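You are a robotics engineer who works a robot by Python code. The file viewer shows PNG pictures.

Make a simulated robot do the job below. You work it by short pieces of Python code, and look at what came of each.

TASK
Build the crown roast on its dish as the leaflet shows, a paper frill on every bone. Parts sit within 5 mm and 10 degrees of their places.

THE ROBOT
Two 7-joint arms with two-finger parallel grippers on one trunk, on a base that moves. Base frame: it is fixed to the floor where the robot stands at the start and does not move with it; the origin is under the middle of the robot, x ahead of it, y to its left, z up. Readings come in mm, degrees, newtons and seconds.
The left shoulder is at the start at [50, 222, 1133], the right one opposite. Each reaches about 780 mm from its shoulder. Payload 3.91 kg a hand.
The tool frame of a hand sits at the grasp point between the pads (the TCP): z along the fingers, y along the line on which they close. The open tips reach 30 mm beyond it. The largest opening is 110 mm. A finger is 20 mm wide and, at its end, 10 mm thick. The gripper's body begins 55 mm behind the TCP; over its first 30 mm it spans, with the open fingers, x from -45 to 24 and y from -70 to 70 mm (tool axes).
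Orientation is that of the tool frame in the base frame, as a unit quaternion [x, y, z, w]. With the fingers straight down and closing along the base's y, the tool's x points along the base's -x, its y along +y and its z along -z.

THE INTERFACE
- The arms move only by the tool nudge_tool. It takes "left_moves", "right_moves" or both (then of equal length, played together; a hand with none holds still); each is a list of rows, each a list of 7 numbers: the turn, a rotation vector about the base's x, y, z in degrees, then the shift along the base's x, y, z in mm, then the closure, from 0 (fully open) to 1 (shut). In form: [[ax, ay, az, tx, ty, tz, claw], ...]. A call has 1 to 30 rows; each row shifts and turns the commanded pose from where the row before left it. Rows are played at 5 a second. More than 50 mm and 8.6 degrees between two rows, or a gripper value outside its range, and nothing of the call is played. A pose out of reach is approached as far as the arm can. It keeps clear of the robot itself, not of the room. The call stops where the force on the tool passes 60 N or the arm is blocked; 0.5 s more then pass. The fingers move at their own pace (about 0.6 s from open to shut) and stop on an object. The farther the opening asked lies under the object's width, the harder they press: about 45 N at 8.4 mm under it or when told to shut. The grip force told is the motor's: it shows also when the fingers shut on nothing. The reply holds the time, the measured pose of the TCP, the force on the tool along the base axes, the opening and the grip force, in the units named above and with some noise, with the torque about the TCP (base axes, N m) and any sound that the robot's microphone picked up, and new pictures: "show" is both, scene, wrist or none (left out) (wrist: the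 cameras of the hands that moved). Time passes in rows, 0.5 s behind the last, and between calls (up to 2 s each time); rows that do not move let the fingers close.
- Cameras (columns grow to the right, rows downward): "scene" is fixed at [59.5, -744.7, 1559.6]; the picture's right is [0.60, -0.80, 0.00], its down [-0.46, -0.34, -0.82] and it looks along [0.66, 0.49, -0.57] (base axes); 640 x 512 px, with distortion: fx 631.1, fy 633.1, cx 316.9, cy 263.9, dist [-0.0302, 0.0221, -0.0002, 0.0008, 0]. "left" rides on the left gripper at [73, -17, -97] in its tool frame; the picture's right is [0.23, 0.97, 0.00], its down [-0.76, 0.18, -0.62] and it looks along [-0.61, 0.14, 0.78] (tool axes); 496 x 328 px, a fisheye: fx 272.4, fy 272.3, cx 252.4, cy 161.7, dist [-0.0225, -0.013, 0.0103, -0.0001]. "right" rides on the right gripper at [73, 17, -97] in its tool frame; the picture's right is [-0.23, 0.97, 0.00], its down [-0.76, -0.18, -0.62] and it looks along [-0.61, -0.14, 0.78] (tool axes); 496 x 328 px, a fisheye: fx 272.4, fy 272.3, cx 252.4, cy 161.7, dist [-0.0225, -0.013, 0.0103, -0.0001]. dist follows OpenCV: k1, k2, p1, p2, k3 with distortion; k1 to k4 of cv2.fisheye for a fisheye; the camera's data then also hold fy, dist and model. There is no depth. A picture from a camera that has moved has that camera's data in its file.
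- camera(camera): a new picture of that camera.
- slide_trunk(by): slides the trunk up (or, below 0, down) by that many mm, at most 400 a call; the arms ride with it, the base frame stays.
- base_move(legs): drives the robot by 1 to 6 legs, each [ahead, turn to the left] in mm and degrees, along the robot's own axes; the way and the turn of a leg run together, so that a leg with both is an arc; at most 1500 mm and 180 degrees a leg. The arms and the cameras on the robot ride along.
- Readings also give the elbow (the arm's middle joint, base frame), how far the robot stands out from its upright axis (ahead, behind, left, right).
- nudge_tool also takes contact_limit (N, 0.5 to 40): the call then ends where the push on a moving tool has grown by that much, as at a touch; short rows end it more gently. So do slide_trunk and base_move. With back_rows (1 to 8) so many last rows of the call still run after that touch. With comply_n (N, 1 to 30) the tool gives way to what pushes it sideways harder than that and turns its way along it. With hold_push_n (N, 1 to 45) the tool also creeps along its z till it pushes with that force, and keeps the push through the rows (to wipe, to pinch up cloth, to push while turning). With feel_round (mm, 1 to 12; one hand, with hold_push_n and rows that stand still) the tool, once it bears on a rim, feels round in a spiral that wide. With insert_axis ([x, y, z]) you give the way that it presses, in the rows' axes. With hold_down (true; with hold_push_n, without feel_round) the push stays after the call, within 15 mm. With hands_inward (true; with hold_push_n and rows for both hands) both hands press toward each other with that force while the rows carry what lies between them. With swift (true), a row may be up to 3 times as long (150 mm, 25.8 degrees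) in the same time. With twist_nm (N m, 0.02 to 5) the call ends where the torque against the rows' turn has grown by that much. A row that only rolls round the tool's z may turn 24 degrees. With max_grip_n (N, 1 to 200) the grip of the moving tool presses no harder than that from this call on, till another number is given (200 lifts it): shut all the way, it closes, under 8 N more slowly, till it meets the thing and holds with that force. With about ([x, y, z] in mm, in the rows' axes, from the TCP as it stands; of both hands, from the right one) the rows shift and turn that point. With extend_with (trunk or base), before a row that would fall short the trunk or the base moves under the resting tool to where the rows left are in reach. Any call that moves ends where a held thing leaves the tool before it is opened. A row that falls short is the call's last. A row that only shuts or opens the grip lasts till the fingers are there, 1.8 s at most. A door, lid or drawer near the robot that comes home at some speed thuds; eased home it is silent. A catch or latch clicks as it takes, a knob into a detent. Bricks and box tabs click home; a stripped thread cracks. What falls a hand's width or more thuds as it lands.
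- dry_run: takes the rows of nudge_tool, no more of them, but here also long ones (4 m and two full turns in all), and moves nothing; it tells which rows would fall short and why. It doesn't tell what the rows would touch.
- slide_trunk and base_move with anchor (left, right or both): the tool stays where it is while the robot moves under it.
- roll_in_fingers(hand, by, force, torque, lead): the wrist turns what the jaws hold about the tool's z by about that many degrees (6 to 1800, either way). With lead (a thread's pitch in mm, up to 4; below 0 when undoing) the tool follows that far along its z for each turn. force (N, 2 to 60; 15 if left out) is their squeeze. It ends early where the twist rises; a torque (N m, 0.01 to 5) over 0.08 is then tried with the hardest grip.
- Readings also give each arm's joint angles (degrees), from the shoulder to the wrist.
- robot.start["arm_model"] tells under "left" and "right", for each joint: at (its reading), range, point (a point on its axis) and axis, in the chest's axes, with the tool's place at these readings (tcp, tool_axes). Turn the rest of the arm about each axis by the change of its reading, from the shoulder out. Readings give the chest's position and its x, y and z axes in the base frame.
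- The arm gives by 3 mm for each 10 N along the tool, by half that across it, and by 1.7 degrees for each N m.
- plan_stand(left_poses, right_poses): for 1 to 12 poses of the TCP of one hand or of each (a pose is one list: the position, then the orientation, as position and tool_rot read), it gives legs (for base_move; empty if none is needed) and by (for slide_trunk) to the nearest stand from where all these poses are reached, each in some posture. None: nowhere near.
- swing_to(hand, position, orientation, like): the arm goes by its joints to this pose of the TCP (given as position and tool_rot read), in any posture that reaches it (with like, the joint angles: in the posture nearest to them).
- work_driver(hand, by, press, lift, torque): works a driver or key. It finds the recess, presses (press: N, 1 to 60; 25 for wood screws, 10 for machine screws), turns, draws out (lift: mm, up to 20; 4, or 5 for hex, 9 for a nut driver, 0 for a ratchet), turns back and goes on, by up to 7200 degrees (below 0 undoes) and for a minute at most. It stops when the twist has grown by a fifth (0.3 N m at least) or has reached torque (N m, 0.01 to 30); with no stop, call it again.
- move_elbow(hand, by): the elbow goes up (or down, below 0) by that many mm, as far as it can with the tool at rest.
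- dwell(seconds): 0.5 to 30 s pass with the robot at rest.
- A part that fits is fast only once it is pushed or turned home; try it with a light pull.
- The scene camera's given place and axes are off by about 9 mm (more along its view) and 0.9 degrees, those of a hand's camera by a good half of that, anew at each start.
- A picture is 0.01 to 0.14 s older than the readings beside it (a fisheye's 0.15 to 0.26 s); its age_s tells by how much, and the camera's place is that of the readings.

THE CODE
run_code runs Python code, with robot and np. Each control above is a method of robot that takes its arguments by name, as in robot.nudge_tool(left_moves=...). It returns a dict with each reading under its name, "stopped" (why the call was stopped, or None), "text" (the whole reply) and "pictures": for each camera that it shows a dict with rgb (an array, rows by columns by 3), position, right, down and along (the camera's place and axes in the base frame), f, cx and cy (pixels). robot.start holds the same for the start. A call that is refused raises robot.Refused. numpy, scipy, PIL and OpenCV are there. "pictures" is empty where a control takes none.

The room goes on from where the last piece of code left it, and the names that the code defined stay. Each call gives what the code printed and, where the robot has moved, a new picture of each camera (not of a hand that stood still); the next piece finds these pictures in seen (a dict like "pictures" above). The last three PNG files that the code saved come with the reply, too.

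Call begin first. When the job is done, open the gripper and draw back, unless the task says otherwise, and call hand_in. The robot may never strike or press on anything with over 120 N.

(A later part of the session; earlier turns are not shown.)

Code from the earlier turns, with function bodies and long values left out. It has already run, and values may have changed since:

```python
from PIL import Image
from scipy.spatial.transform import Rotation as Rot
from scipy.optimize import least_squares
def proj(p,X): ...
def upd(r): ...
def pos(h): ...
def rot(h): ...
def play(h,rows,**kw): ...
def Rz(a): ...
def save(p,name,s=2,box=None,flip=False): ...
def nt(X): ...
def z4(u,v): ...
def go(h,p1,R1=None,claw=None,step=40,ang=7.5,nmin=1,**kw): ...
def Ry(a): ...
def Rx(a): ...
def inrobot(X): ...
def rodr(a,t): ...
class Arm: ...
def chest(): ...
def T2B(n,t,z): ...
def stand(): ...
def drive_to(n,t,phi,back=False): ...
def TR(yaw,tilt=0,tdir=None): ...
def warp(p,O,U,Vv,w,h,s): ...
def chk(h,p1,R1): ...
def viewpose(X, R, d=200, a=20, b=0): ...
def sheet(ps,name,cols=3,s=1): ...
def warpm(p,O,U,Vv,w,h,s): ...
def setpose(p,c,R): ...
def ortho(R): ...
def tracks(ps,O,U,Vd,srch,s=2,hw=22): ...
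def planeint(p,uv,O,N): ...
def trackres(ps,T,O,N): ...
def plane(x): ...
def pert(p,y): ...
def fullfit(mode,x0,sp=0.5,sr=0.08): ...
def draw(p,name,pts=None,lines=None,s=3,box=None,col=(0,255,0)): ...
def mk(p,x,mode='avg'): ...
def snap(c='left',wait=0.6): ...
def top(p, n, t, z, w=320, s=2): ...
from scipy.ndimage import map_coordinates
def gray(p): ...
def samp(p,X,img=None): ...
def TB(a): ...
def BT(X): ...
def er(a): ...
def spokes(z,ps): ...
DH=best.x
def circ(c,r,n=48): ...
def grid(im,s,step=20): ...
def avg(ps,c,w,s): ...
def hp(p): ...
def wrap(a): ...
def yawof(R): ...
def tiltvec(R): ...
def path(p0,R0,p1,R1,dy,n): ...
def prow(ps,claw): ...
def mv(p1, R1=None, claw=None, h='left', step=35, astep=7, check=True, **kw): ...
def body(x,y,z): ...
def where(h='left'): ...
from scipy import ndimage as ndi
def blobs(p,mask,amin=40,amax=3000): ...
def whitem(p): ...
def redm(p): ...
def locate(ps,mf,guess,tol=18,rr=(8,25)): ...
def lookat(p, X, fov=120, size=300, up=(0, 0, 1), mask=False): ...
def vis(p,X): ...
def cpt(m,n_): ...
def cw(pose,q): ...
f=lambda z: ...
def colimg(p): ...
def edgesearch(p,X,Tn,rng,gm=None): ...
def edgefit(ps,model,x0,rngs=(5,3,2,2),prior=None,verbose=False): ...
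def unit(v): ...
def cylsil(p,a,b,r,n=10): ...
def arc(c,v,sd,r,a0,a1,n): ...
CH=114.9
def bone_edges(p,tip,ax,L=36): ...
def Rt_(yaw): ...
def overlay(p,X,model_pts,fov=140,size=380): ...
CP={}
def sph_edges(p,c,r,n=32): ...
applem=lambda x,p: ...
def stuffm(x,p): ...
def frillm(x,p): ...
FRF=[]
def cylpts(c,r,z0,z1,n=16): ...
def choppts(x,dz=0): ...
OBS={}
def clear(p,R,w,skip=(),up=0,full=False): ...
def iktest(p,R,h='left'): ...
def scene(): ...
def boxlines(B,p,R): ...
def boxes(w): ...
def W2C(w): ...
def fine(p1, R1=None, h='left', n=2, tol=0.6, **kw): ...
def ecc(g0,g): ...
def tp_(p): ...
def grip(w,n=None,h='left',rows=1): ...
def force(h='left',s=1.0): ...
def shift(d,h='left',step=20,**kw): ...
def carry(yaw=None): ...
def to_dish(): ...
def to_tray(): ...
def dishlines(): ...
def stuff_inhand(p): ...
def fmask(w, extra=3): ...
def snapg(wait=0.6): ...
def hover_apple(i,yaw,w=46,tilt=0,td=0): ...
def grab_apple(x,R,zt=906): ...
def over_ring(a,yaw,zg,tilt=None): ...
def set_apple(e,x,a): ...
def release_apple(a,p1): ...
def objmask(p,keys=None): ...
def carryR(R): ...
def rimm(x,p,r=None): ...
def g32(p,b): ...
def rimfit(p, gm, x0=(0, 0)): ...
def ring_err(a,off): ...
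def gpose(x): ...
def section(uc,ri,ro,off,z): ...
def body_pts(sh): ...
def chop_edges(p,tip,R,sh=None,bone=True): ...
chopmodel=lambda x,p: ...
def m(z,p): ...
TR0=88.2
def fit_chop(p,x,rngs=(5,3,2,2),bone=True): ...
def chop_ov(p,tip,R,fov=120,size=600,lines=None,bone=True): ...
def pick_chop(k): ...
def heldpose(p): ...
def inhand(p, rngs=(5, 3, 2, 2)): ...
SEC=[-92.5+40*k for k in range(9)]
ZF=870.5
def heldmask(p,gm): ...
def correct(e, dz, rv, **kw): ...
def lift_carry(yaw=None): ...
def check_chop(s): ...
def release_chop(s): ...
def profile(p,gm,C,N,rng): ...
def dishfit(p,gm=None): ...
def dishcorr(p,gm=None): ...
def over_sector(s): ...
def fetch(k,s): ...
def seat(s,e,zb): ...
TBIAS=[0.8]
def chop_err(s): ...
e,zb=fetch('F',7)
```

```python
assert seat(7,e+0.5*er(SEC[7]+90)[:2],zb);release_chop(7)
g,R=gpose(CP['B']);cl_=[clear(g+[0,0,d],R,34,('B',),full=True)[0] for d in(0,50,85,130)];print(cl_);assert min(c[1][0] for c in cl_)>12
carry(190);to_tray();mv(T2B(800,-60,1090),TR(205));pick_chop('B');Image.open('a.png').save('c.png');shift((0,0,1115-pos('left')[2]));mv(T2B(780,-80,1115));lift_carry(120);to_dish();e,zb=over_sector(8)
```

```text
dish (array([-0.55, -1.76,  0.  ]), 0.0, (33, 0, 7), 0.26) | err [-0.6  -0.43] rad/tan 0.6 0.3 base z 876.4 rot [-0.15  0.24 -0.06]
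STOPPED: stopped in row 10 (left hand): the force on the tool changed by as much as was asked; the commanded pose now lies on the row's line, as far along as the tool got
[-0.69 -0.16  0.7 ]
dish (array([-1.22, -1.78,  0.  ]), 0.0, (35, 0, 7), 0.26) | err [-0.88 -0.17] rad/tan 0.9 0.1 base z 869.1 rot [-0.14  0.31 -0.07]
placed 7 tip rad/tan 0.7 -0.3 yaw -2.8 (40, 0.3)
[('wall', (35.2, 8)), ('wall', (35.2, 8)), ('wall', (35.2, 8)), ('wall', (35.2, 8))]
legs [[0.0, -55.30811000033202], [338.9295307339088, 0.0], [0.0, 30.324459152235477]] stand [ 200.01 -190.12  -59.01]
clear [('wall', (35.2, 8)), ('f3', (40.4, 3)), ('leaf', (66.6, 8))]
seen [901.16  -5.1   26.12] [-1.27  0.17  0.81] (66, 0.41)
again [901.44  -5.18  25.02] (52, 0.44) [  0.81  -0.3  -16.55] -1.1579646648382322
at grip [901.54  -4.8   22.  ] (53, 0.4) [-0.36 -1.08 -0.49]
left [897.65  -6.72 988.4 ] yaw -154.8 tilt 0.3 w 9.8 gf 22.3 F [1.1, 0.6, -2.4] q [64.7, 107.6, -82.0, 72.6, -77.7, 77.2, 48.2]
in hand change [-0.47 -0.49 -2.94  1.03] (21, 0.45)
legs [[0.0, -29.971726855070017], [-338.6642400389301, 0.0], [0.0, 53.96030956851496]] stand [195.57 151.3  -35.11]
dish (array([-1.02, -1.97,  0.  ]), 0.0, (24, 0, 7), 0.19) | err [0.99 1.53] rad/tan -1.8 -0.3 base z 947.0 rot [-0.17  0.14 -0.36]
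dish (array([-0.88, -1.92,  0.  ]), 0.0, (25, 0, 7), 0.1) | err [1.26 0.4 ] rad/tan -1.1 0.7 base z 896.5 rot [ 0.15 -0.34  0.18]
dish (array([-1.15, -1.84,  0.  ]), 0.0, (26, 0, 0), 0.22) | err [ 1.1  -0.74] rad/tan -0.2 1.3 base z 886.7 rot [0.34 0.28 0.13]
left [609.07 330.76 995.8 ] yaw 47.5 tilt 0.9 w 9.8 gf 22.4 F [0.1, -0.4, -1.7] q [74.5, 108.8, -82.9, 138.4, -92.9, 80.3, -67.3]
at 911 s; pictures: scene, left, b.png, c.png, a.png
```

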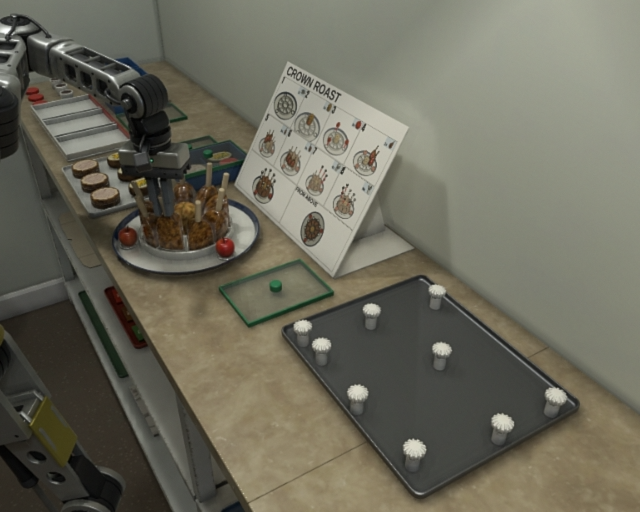

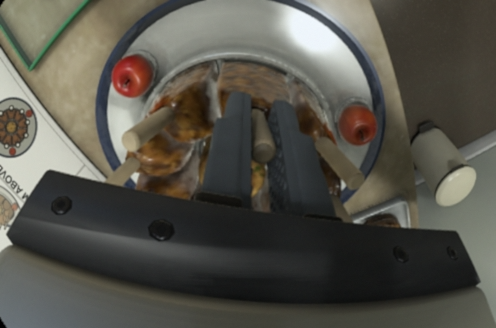

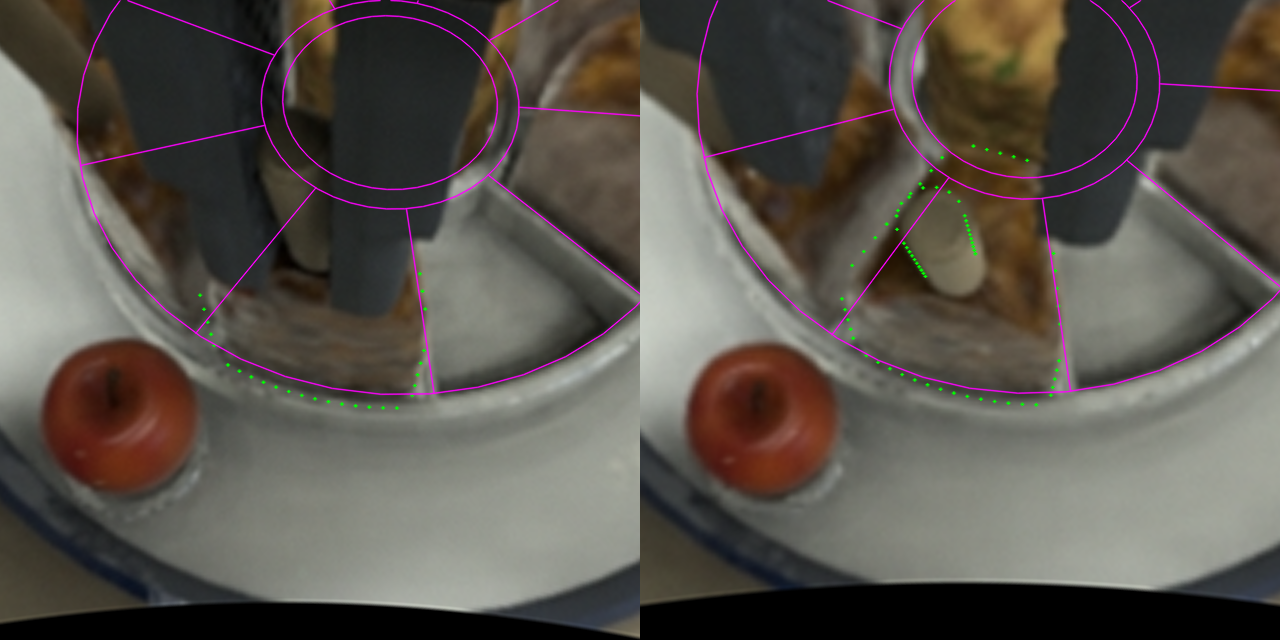

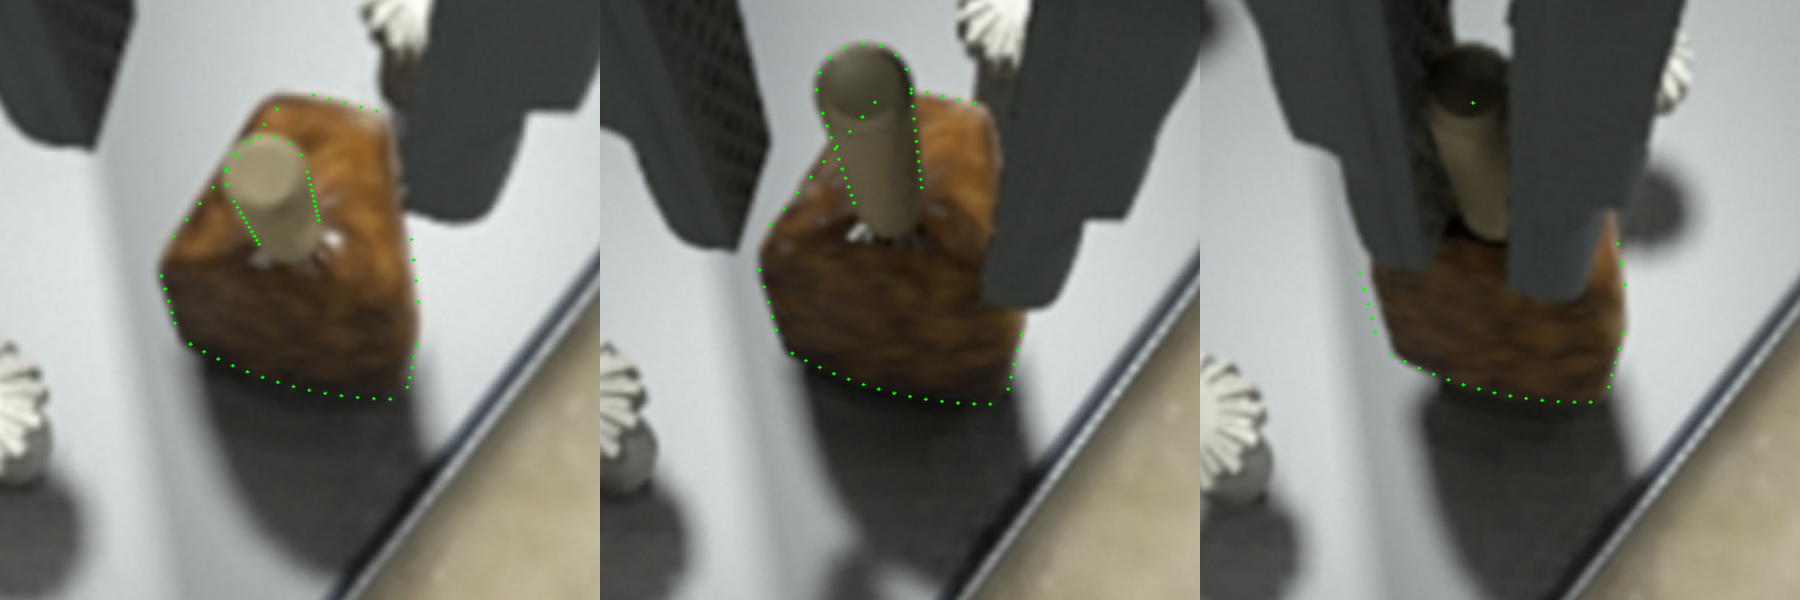

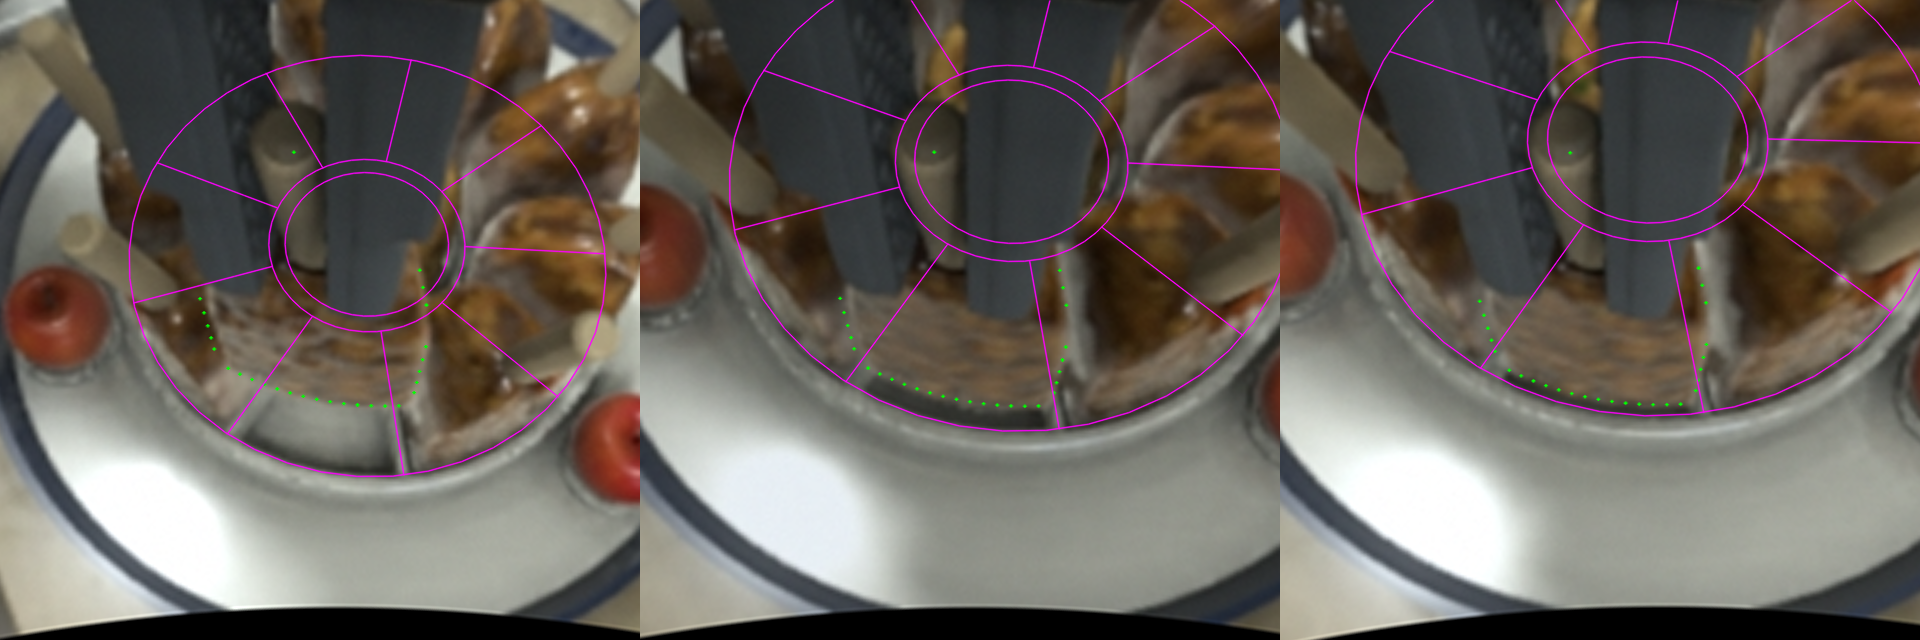

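```python
assert seat(8,e+0.5*er(SEC[8]+90)[:2],zb);release_chop(8)
shift((0,0,1075-pos('left')[2]),step=20);CV=[]
for yaw in(0,50,100,150,200,250):
    R=TR(yaw);q=viewpose(TB(DH[:3]*[1,1,0]+[0,0,960]),R,250,24);q[2]=1085
    try: mv(q,R,claw=0)
    except RuntimeError as ex: print(yaw,ex);continue
    p=snapg();CV.append(p);print(yaw,BT(p['tp']),dishfit(p,objmask(p)))
sheet(CV,'a.png',3,1.3)
```

```text
dish (array([-1.32, -2.87,  0.  ]), 0.0, (25, 0, 0), 0.08) | err [-0.69  0.54] rad/tan 0.1 -0.9 base z 877.9 rot [0.28 0.27 0.21]
STOPPED: stopped in row 10 (left hand): the force on the tool changed by as much as was asked; the commanded pose now lies on the row's line, as far along as the tool got
[-0.32 -0.02  0.3 ]
dish (array([-1.4 , -1.73,  0.  ]), 0.0, (27, 0, 0), 0.19) | err [-0.46  0.2 ] rad/tan 0.2 -0.5 base z 869.5 rot [0.18 0.32 0.19]
placed 8 tip rad/tan 0.9 -0.0 yaw 0.3 (48, 0.39)
0 [ 641.72  388.49 1084.23] (array([-0.46, -1.69,  0.  ]), 0.0, (27, 0, 0), 0.09)
50 [ 654.52  370.89 1085.51] (array([-0.46, -0.81,  0.  ]), 0.0, (19, 0, 0), 0.17)
100 [ 678.49  368.37 1083.88] (array([-0.61, -1.47,  0.  ]), 0.0, (27, 0, 0), 0.11)
150 [ 693.74  385.25 1084.87] (array([ 0.34, -1.73,  0.  ]), 0.0, (20, 0, 0), 0.26)
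200 [ 694.22  409.89 1086.75] (array([ 0.58, -0.61,  0.  ]), 0.0, (26, 0, 0), 0.21)
250 [ 673.12  423.35 1083.81] (array([-0.33, -2.28,  0.  ]), 0.0, (22, 0, 0), 0.21)
at 938 s; pictures: scene, left, b.png, a.png
```

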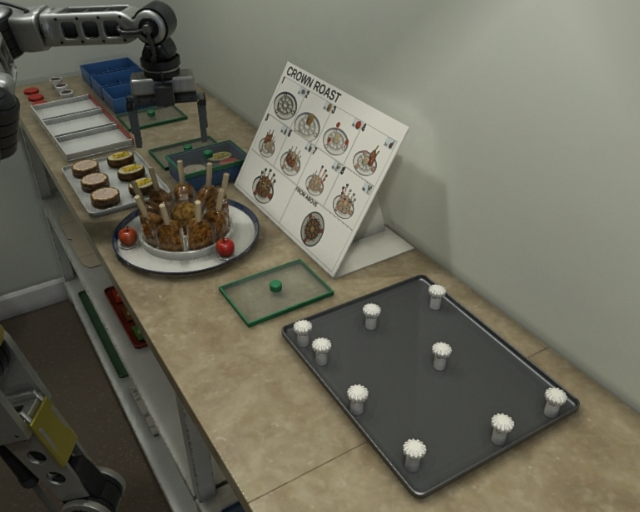

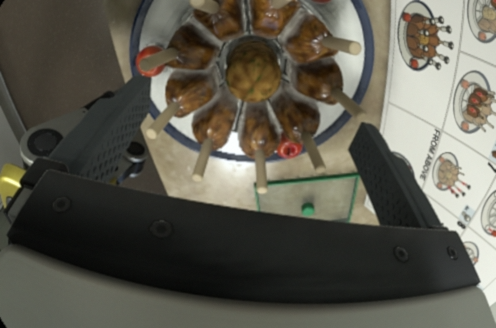

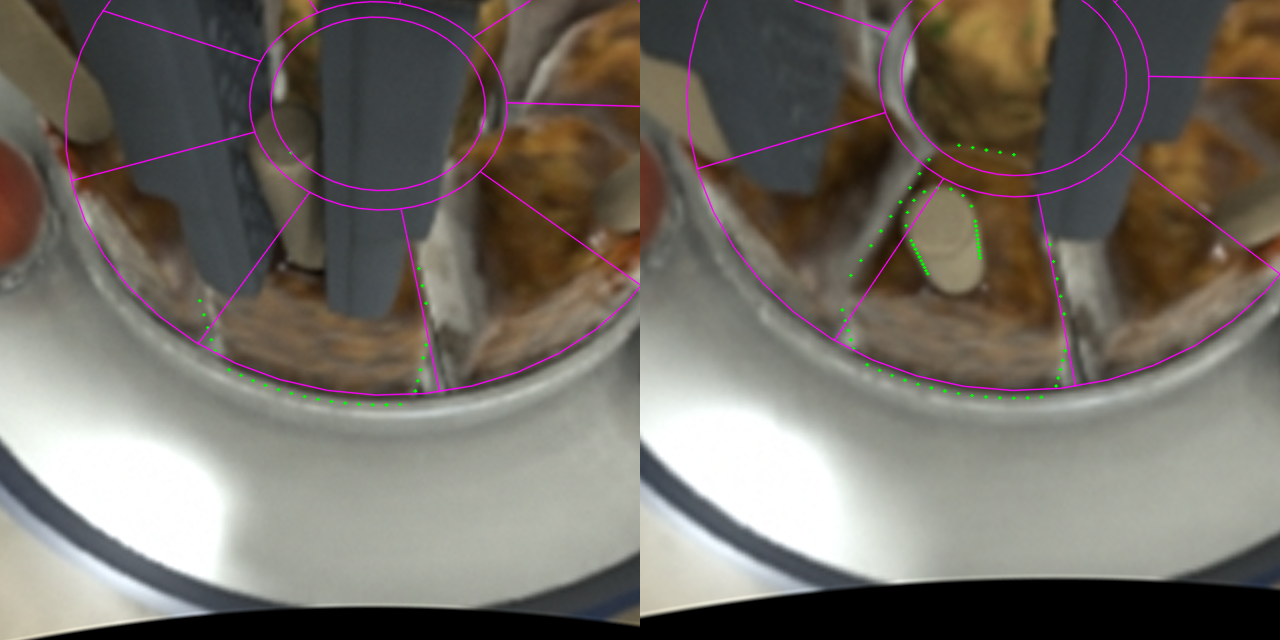

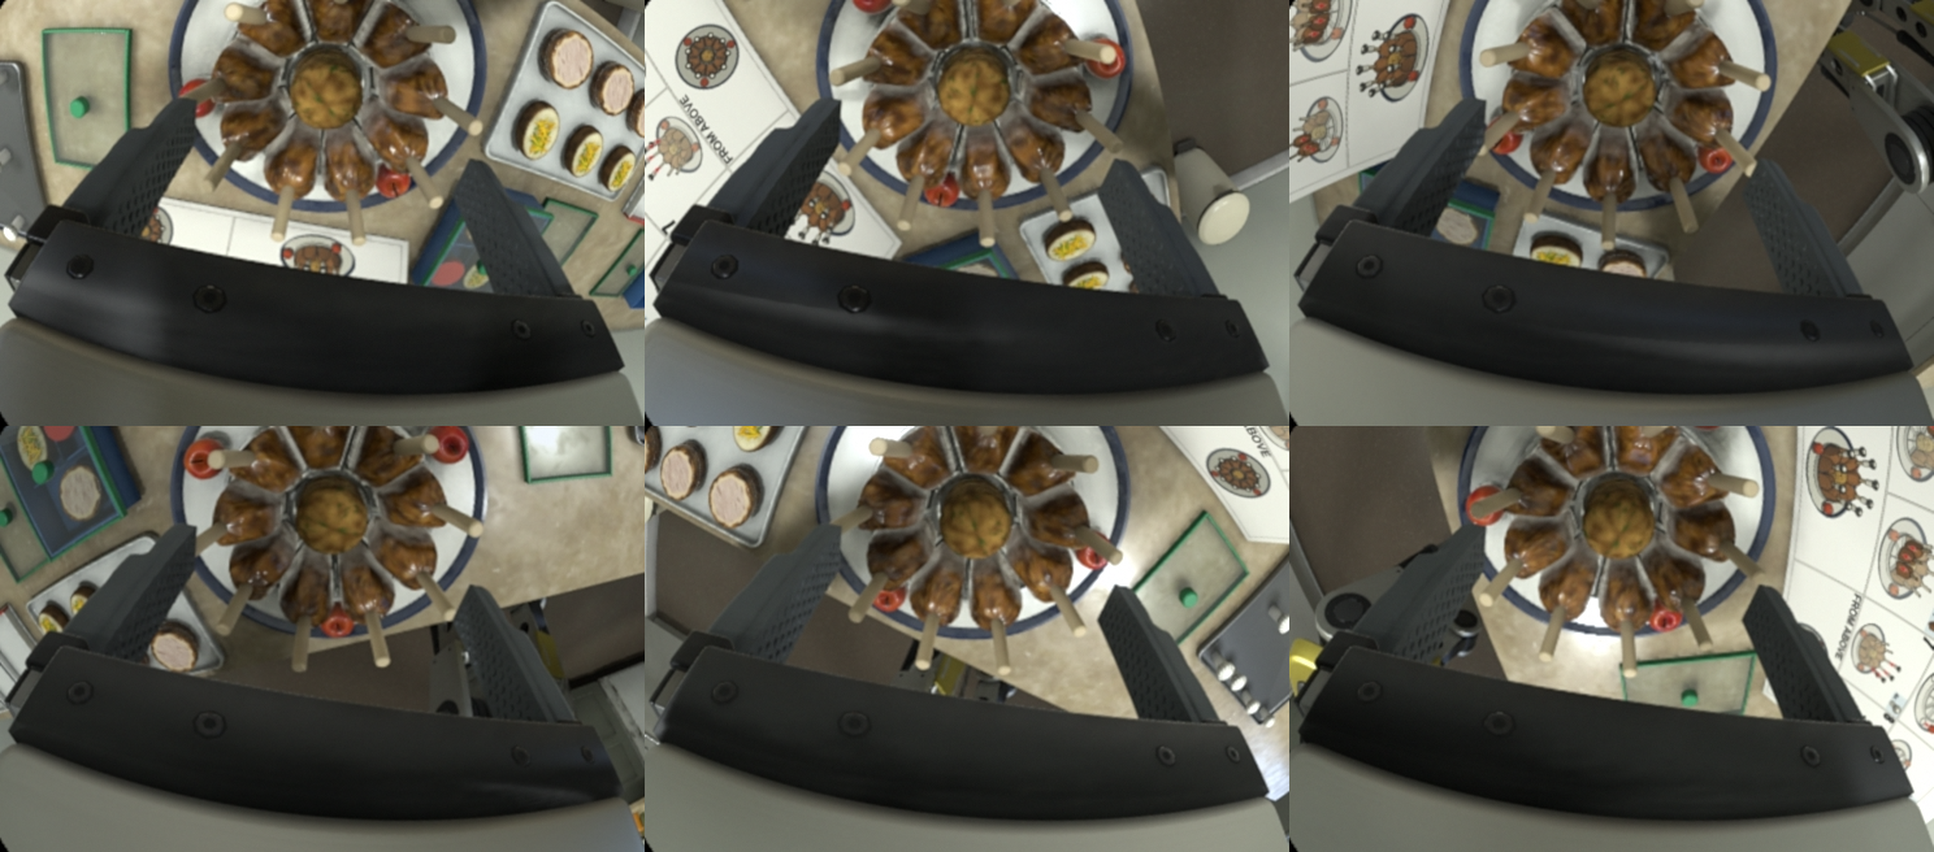

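```python
for yaw in(280,220,160,100,40,-20):
    R=TR(yaw);q=TB(DH[:3]*[1,1,0]-75*er(yaw)+[0,0,1070])
    try: mv(q,R,claw=0)
    except RuntimeError as ex: print(yaw,ex);continue
    CV.append(snapg())
CQ=[dishcorr(p)[0] for p in CV]
for i,p in enumerate(CQ): p['i']=i
def bonepose(s,b):
    a=SEC[s];tip=TB(DH[:3]*[1,1,0]+(TR0+b[0])*er(a)+b[1]*er(a+90)+[0,0,ZF+CH+b[2]])
    ax=unit(TB(np.tan(np.radians(12.6+b[3]))*er(a)+np.tan(np.radians(b[4]))*er(a+90)+[0,0,1]));return tip,ax
def bone_edges2(p,tip,ax,L=40,r=5.0):
    X,Tn,v,sd=cylsil(p,tip-3*ax,tip-L*ax,r,12);X2,T2=arc(tip-0.5*ax,v,sd,r-0.3,105,255,8)
    return np.r_[X,X2],np.r_[Tn,T2],np.ones(32)
def allb(z,p):
    o=z[46+3*p['i']:49+3*p['i']];E=[bone_edges2(p,bonepose(s,z[5*s:5*s+5])[0]+o,bonepose(s,z[5*s:5*s+5])[1],r=z[45]) for s in range(9)]
    return tuple(np.concatenate([e[k] for e in E]) for k in range(3))
z0=np.r_[np.zeros(45),5,np.zeros(3*len(CQ))]
z,q=edgefit(CQ,allb,z0,(4,3,2,2),prior=[10]*46+[1.5]*(3*len(CQ)));BZ=z[:45].reshape(9,5);print(BZ,z[45],q);print(z[46:].reshape(-1,3).T)
sheet([draw(p,None,allb(z,p)[0][::2],None,3,(110,0,400,210)) for p in (CQ[1],CQ[4],CQ[7],CQ[10])],'a.png',2)
```

```text
[[ 1.56  2.    1.95  1.83  0.61]
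 [ 0.56  0.34  1.81  1.89  0.58]
 [ 1.93  1.65  1.56  1.99 -0.64]
 [ 1.22 -0.17  2.1   1.74  0.46]
 [ 1.16  1.36  1.96  1.6   0.31]
 [ 2.11  0.14  2.15  1.38  0.1 ]
 [ 1.05  0.8   2.01  1.71  0.32]
 [ 1.46  1.19  2.22  1.56  0.29]
 [ 1.8  -0.01  2.05  1.76  0.23]] 5.356059570658833 (2320, 0.28)
[[-0.06 -0.48  0.09 -0.3  -0.31  0.57 -0.07  0.12 -0.19 -0.11  0.2   0.55]
 [ 0.18 -0.13 -0.1   0.17 -0.08  0.6  -0.18 -0.21 -0.29  0.07  0.03 -0.03]
 [-0.19  0.29 -0.26 -0.22  0.44  0.11 -0.44  0.45 -0.31  0.3   0.04  0.19]]
at 955 s; pictures: scene, left, a.png
```

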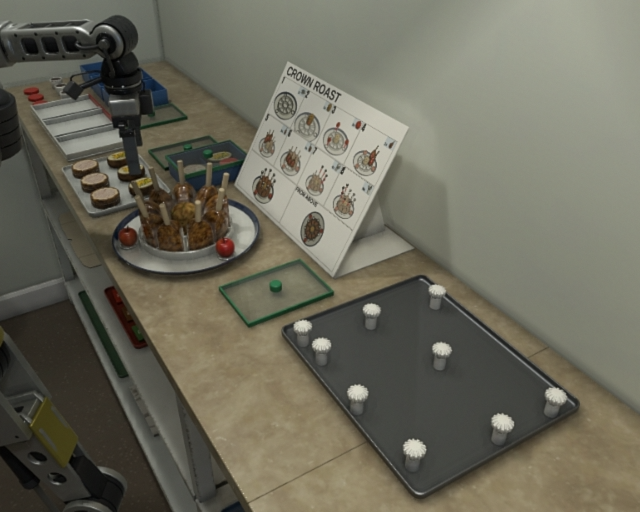

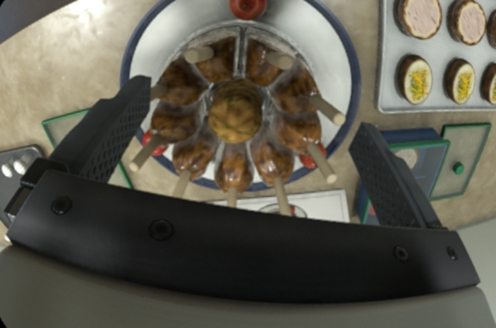

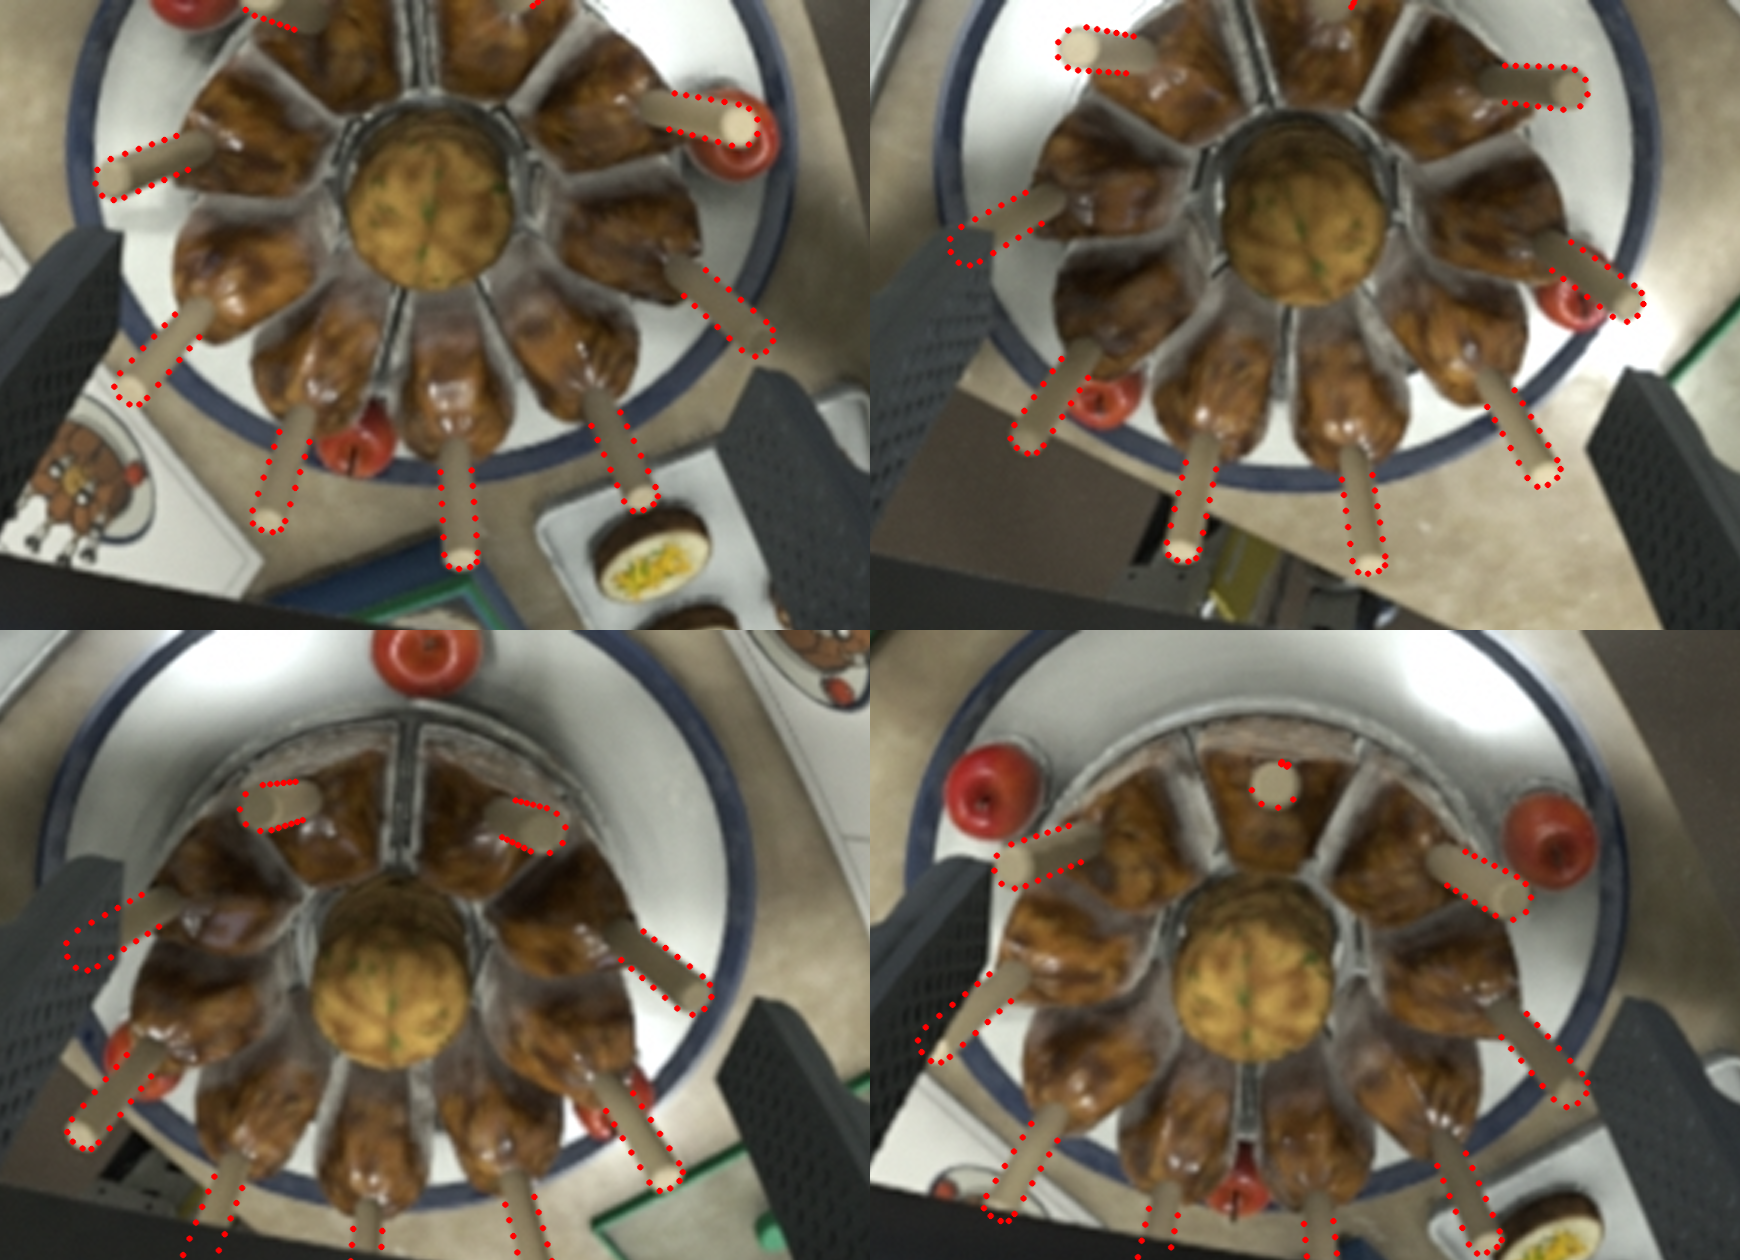

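```python
carry(100);to_tray();FV=[]
k=6;c=FRF[k]
for yaw,tilt,d in[(0,35,170),(90,35,170),(90,0,170),(0,0,170)]:
    R=TR(yaw,tilt,yaw);q=viewpose(T2B(c[0],c[1],888),R,d,24);cl_=clear(q,R,110,full=True);print(BT(q),cl_)
    if cl_[0][1][0]<15: continue
    up=pos('left').copy();up[2]=max(up[2],1000);mv(up)
    try: mv(q+[0,0,50],R,claw=0);mv(q,R)
    except RuntimeError as ex: print(ex);continue
    FV.append(snapg())
sheet([lookat(p,T2B(c[0],c[1],888),64,480)[0] for p in FV],'a.png',4)
```

```text
legs [[0.0, -54.929866938208264], [341.9715389932889, 0.0], [0.0, 30.016142867266467]] stand [ 203.52 -195.84  -58.64]
[ 673.98 -281.17  937.62] [('rim', (35.4, 0)), ('f5', (36.4, 3)), ('f6', (39.9, 0))]
[ 701.92 -312.63  937.62] [('f6', (39.9, 0)), ('rim', (45.7, 3)), ('f7', (47.0, 1))]
[ 701.92 -278.8   945.68] [('f6', (39.0, 0)), ('f7', (51.8, 0)), ('rim', (52.5, 3))]
[ 707.81 -281.17  945.68] [('f5', (36.4, 3)), ('f6', (39.0, 0)), ('rim', (43.7, 0))]
at 988 s; pictures: scene, right, left, a.png
```

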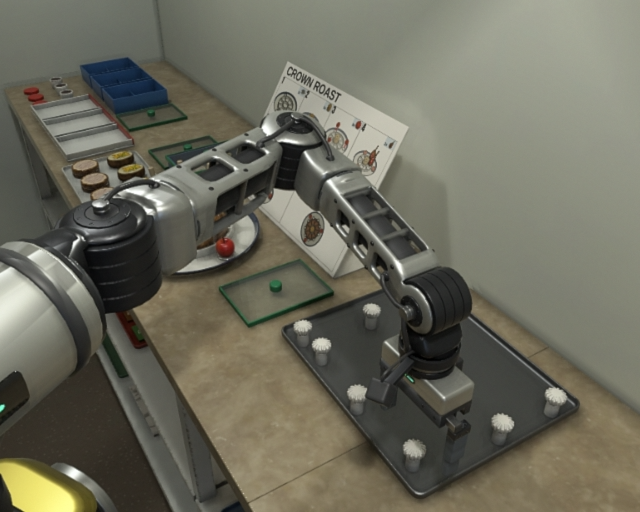

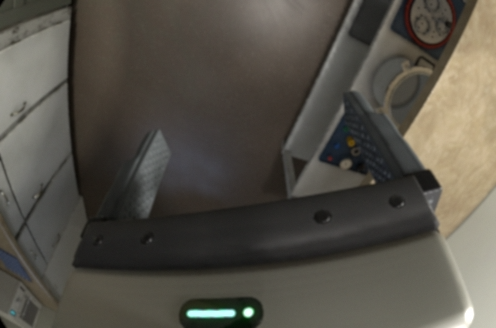

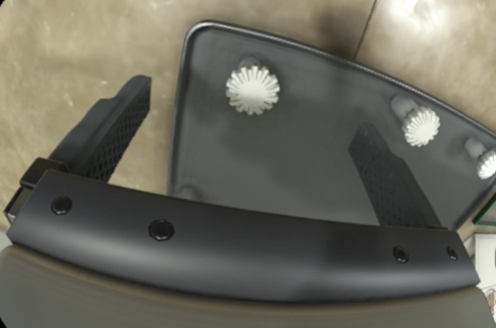

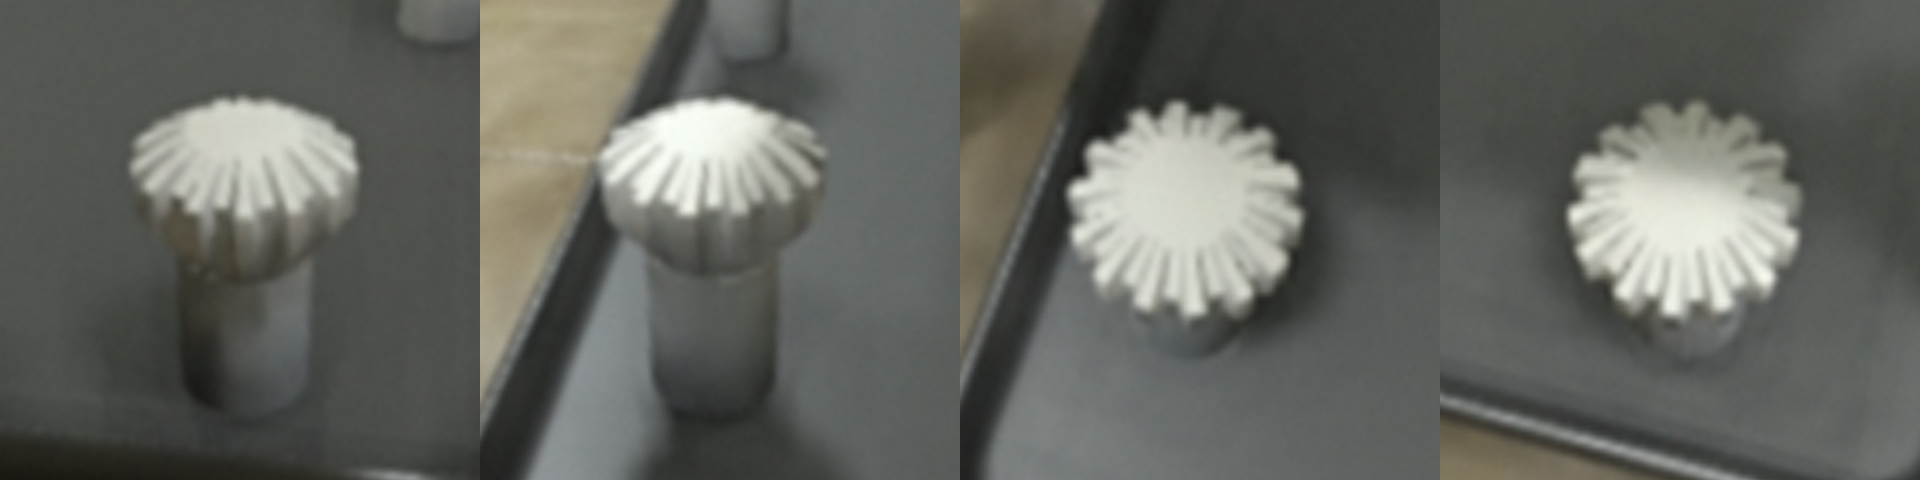

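```python
def frill_edges(p,b,ax,F):
    # b: middle of the sleeve's mouth; F: sleeve radius, head radius, head height
    X,Tn,v,sd=cylsil(p,b+1.5*ax,b+(F[3] if len(F)>3 else 20)*ax,F[0],6);X2,T2=arc(b,v,sd,F[0],-70,70,14);X3,T3=arc(b+F[2]*ax,v,sd,F[1],80,280,30)
    return np.r_[X,X2,X3],np.r_[Tn,T2,T3],np.ones(56)
for i,p in enumerate(FV): p['i']=i
UP=np.array([0,0,1.])
def m(z,p):
    X,Tn,W=frill_edges(p,T2B(z[4+2*p['i']],z[5+2*p['i']],z[3]),UP,z[:3]);W[:12]*=p['i']<2;return X,Tn,W
z,q=edgefit(FV,m,np.r_[8.8,14.2,35,866,np.tile(c[:2],4)],(4,3,2,2),prior=[3,3,3,1]+[1]*8);print(z,q)
def headfit(p,b,ax,zh=35.0,gm=None):
    # circle through the tips of the white teeth, on the plane of the head's rim
    a=unit(np.cross(ax,[0.3,1,0]));a2=np.cross(ax,a);s=6;w=46;o=b+zh*ax-w/2*a-w/2*a2
    gx,gy=np.meshgrid(np.arange(w*s)/s,np.arange(w*s)/s);uv=proj(p,(o+gx[...,None]*a+gy[...,None]*a2).reshape(-1,3))
    G=map_coordinates(p['rgb'].min(2).astype(float),[uv[:,1],uv[:,0]],order=3).reshape(gx.shape);M=map_coordinates(p['gm'] if gm is None else gm,[uv[:,1],uv[:,0]],order=0).reshape(gx.shape)>0
    A=np.radians(np.arange(0,360,3.));rs=np.arange(9,19.01,.125);cen=np.array([w/2,w/2])
    for it in range(3):
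        Q=(cen+rs[None,:,None]*np.stack([np.cos(A),np.sin(A)],-1)[:,None])*s
        V=map_coordinates(G,[Q[...,1],Q[...,0]],order=1);ok=(map_coordinates(M*1,[Q[...,1],Q[...,0]],order=0)[:,rs<16.5]>0).all(1)
        Vm=ndi.maximum_filter1d(V,9,axis=0,mode='wrap');Gd=-ndi.gaussian_filter1d(Vm,4,axis=1,order=1);i=Gd.argmax(1);ok&=Gd.max(1)>0.4*np.median(Gd.max(1)[ok])
        E=np.c_[np.cos(A),np.sin(A)][ok];r_=rs[i][ok];sl=least_squares(lambda y:np.r_[E@y[:2]+y[2]-r_,(y[2]-14.5)*2],[0,0,14.5],loss='cauchy',f_scale=0.3);cen=cen+sl.x[:2]
    return o+cen[0]*a+cen[1]*a2-zh*ax,round(sl.x[2],2),int(ok.sum()),round(float(np.median(np.abs(sl.fun))),2)
for p in FV: h=headfit(p,T2B(c[0],c[1],866),UP);print(BT(h[0]),h[1:])
sheet([overlay(p,T2B(c[0],c[1],888),m(z,p)[0],64,480) for p in FV],'a.png',4)
```

```text
[   9.09   14.12   35.9   865.43  703.59 -283.42  702.85 -283.14  702.22 -283.86  703.26 -283.46] (161, 0.33)
[ 703.91 -283.44  866.  ] (np.float64(14.49), 120, 0.14)
[ 702.72 -282.92  866.  ] (np.float64(14.46), 120, 0.16)
[ 702.06 -284.06  866.  ] (np.float64(14.44), 120, 0.06)
[ 703.29 -283.66  866.  ] (np.float64(14.38), 120, 0.01)
at 988 s; pictures: a.png
```

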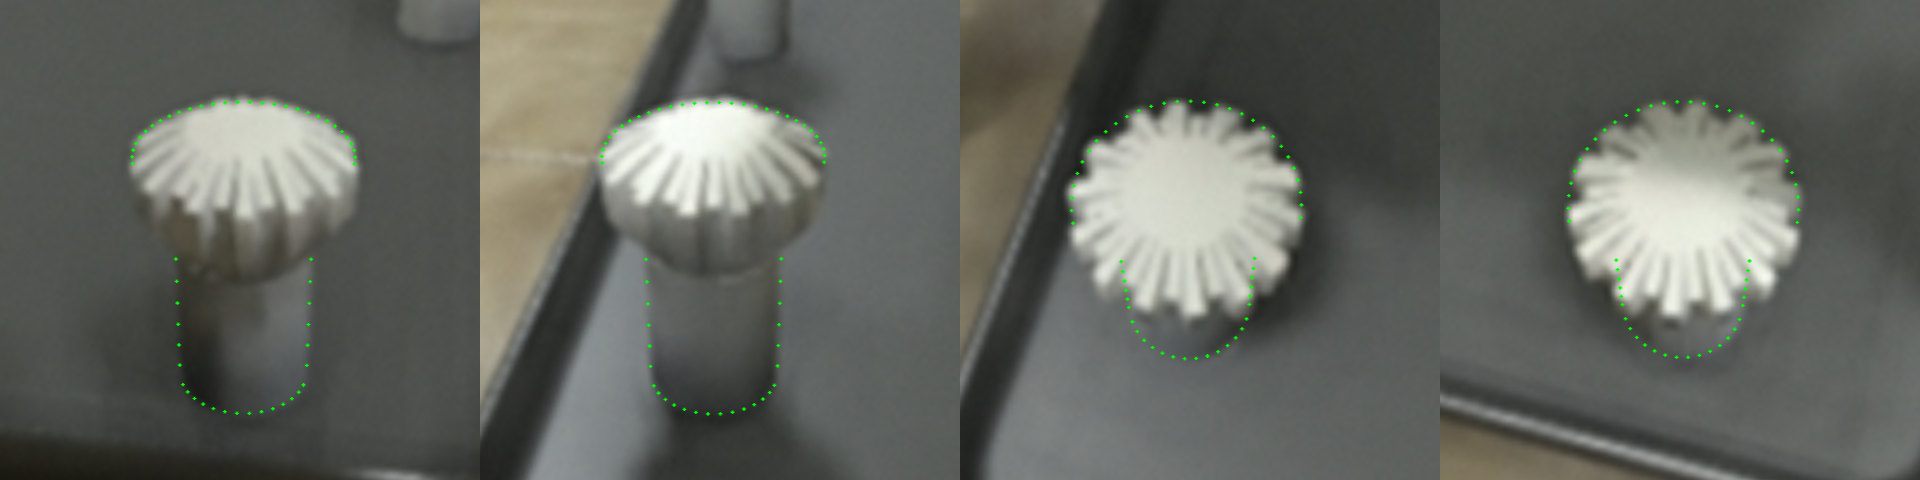

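```python
FP=np.array([9.0,14.3,35.0,12]);FH={}
def frill_ov(p,b,ax,fov=64,size=480,extra=None):
    X=frill_edges(p,b,ax,FP)[0]
    return overlay(p,b+15*ax,X if extra is None else np.r_[X,extra],fov,size)
def pick_frill(k,yaw,tilt=0,td=0):
    c=FRF[k];R=TR(yaw,tilt,td);zt=R.apply([0,0,1]);b=T2B(c[0],c[1],866);G=lambda b:b+[0,0,32.5]-20.5*zt
    print('clear',clear(G(b),R,42,('f%d'%k,),full=True))
    if pos('left')[2]>1000: mv(G(b)+[0,0,110],R,claw=W2C(42))
    grip(42,5);mv(G(b)+[0,0,28],R);p=snapg();h=headfit(p,b,UP);b=h[0];print('seen',BT(b)[:2]-c[:2],h[1:]);assert h[2]>50 and np.linalg.norm(BT(b)[:2]-c[:2])<5
    d=G(b)-p['tp'];mv(pos('left')+d*[1,1,0],R,check=False);r=shift((0,0,d[2]+4),step=8,contact_limit=3);assert not r['stopped']
    for i in range(4):
        p=snapg();h=headfit(p,b,UP);b=h[0];d=G(b)-p['tp'];dt=p['tR'].T@d;print('tool err',dt,h[1:])
        if abs(dt[0])<1.0 and abs(dt[1])<0.7 and abs(dt[2])<1.5: break
        if i<3: mv(pos('left')+d*[.9,.9,1],R,check=False)
    FH.update(k=k,b=p['tR'].T@(b-p['tp']),ax=p['tR'].T@UP);p0=p
    grip(20,5,rows=3);p1=snapg();shift((0,0,12),step=4);p2=snapg();where()
    FH['b'][1]=-FH['ax'][1]*32;h=headfit(p2,*fpose(p2));print('in hand',p2['tR'].T@(h[0]-fpose(p2)[0]),h[1:],FH['b'],FH['ax'])
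    sheet([frill_ov(p0,b,UP),frill_ov(p1,*fpose(p1)),frill_ov(p2,*fpose(p2))],'c.png',3,1.3);FH['p']=p2;OBS.pop('f%d'%k)
def fpose(p): return p['tp']+p['tR']@FH['b'],p['tR']@FH['ax']
pick_frill(6,0)
```

```text
clear [('rim', (24.5, 0)), ('f5', (66.6, 4)), ('f7', (92.6, 7))]
seen [-0.93  0.89] (np.float64(14.37), 120, 0.09)
tool err [0.86 0.18 2.72] (np.float64(14.25), 105, 0.11)
tool err [ 0.79  0.86 -0.24] (np.float64(14.18), 100, 0.07)
tool err [-0.26  0.26  0.06] (np.float64(14.2), 97, 0.07)
left [ 703.68 -283.5   932.8 ] yaw -0.2 tilt 0.2 w 27.4 gf 5.1 F [-0.5, -0.3, -0.7] q [85.9, 85.2, -103.2, 117.4, -98.4, 75.1, -88.3]
in hand [ 0.13 -0.09 -0.  ] (np.float64(14.22), 59, 0.12) [-0.19 -0.02 53.06] [-0.  0. -1.]
at 1003 s; pictures: scene, left, c.png
```

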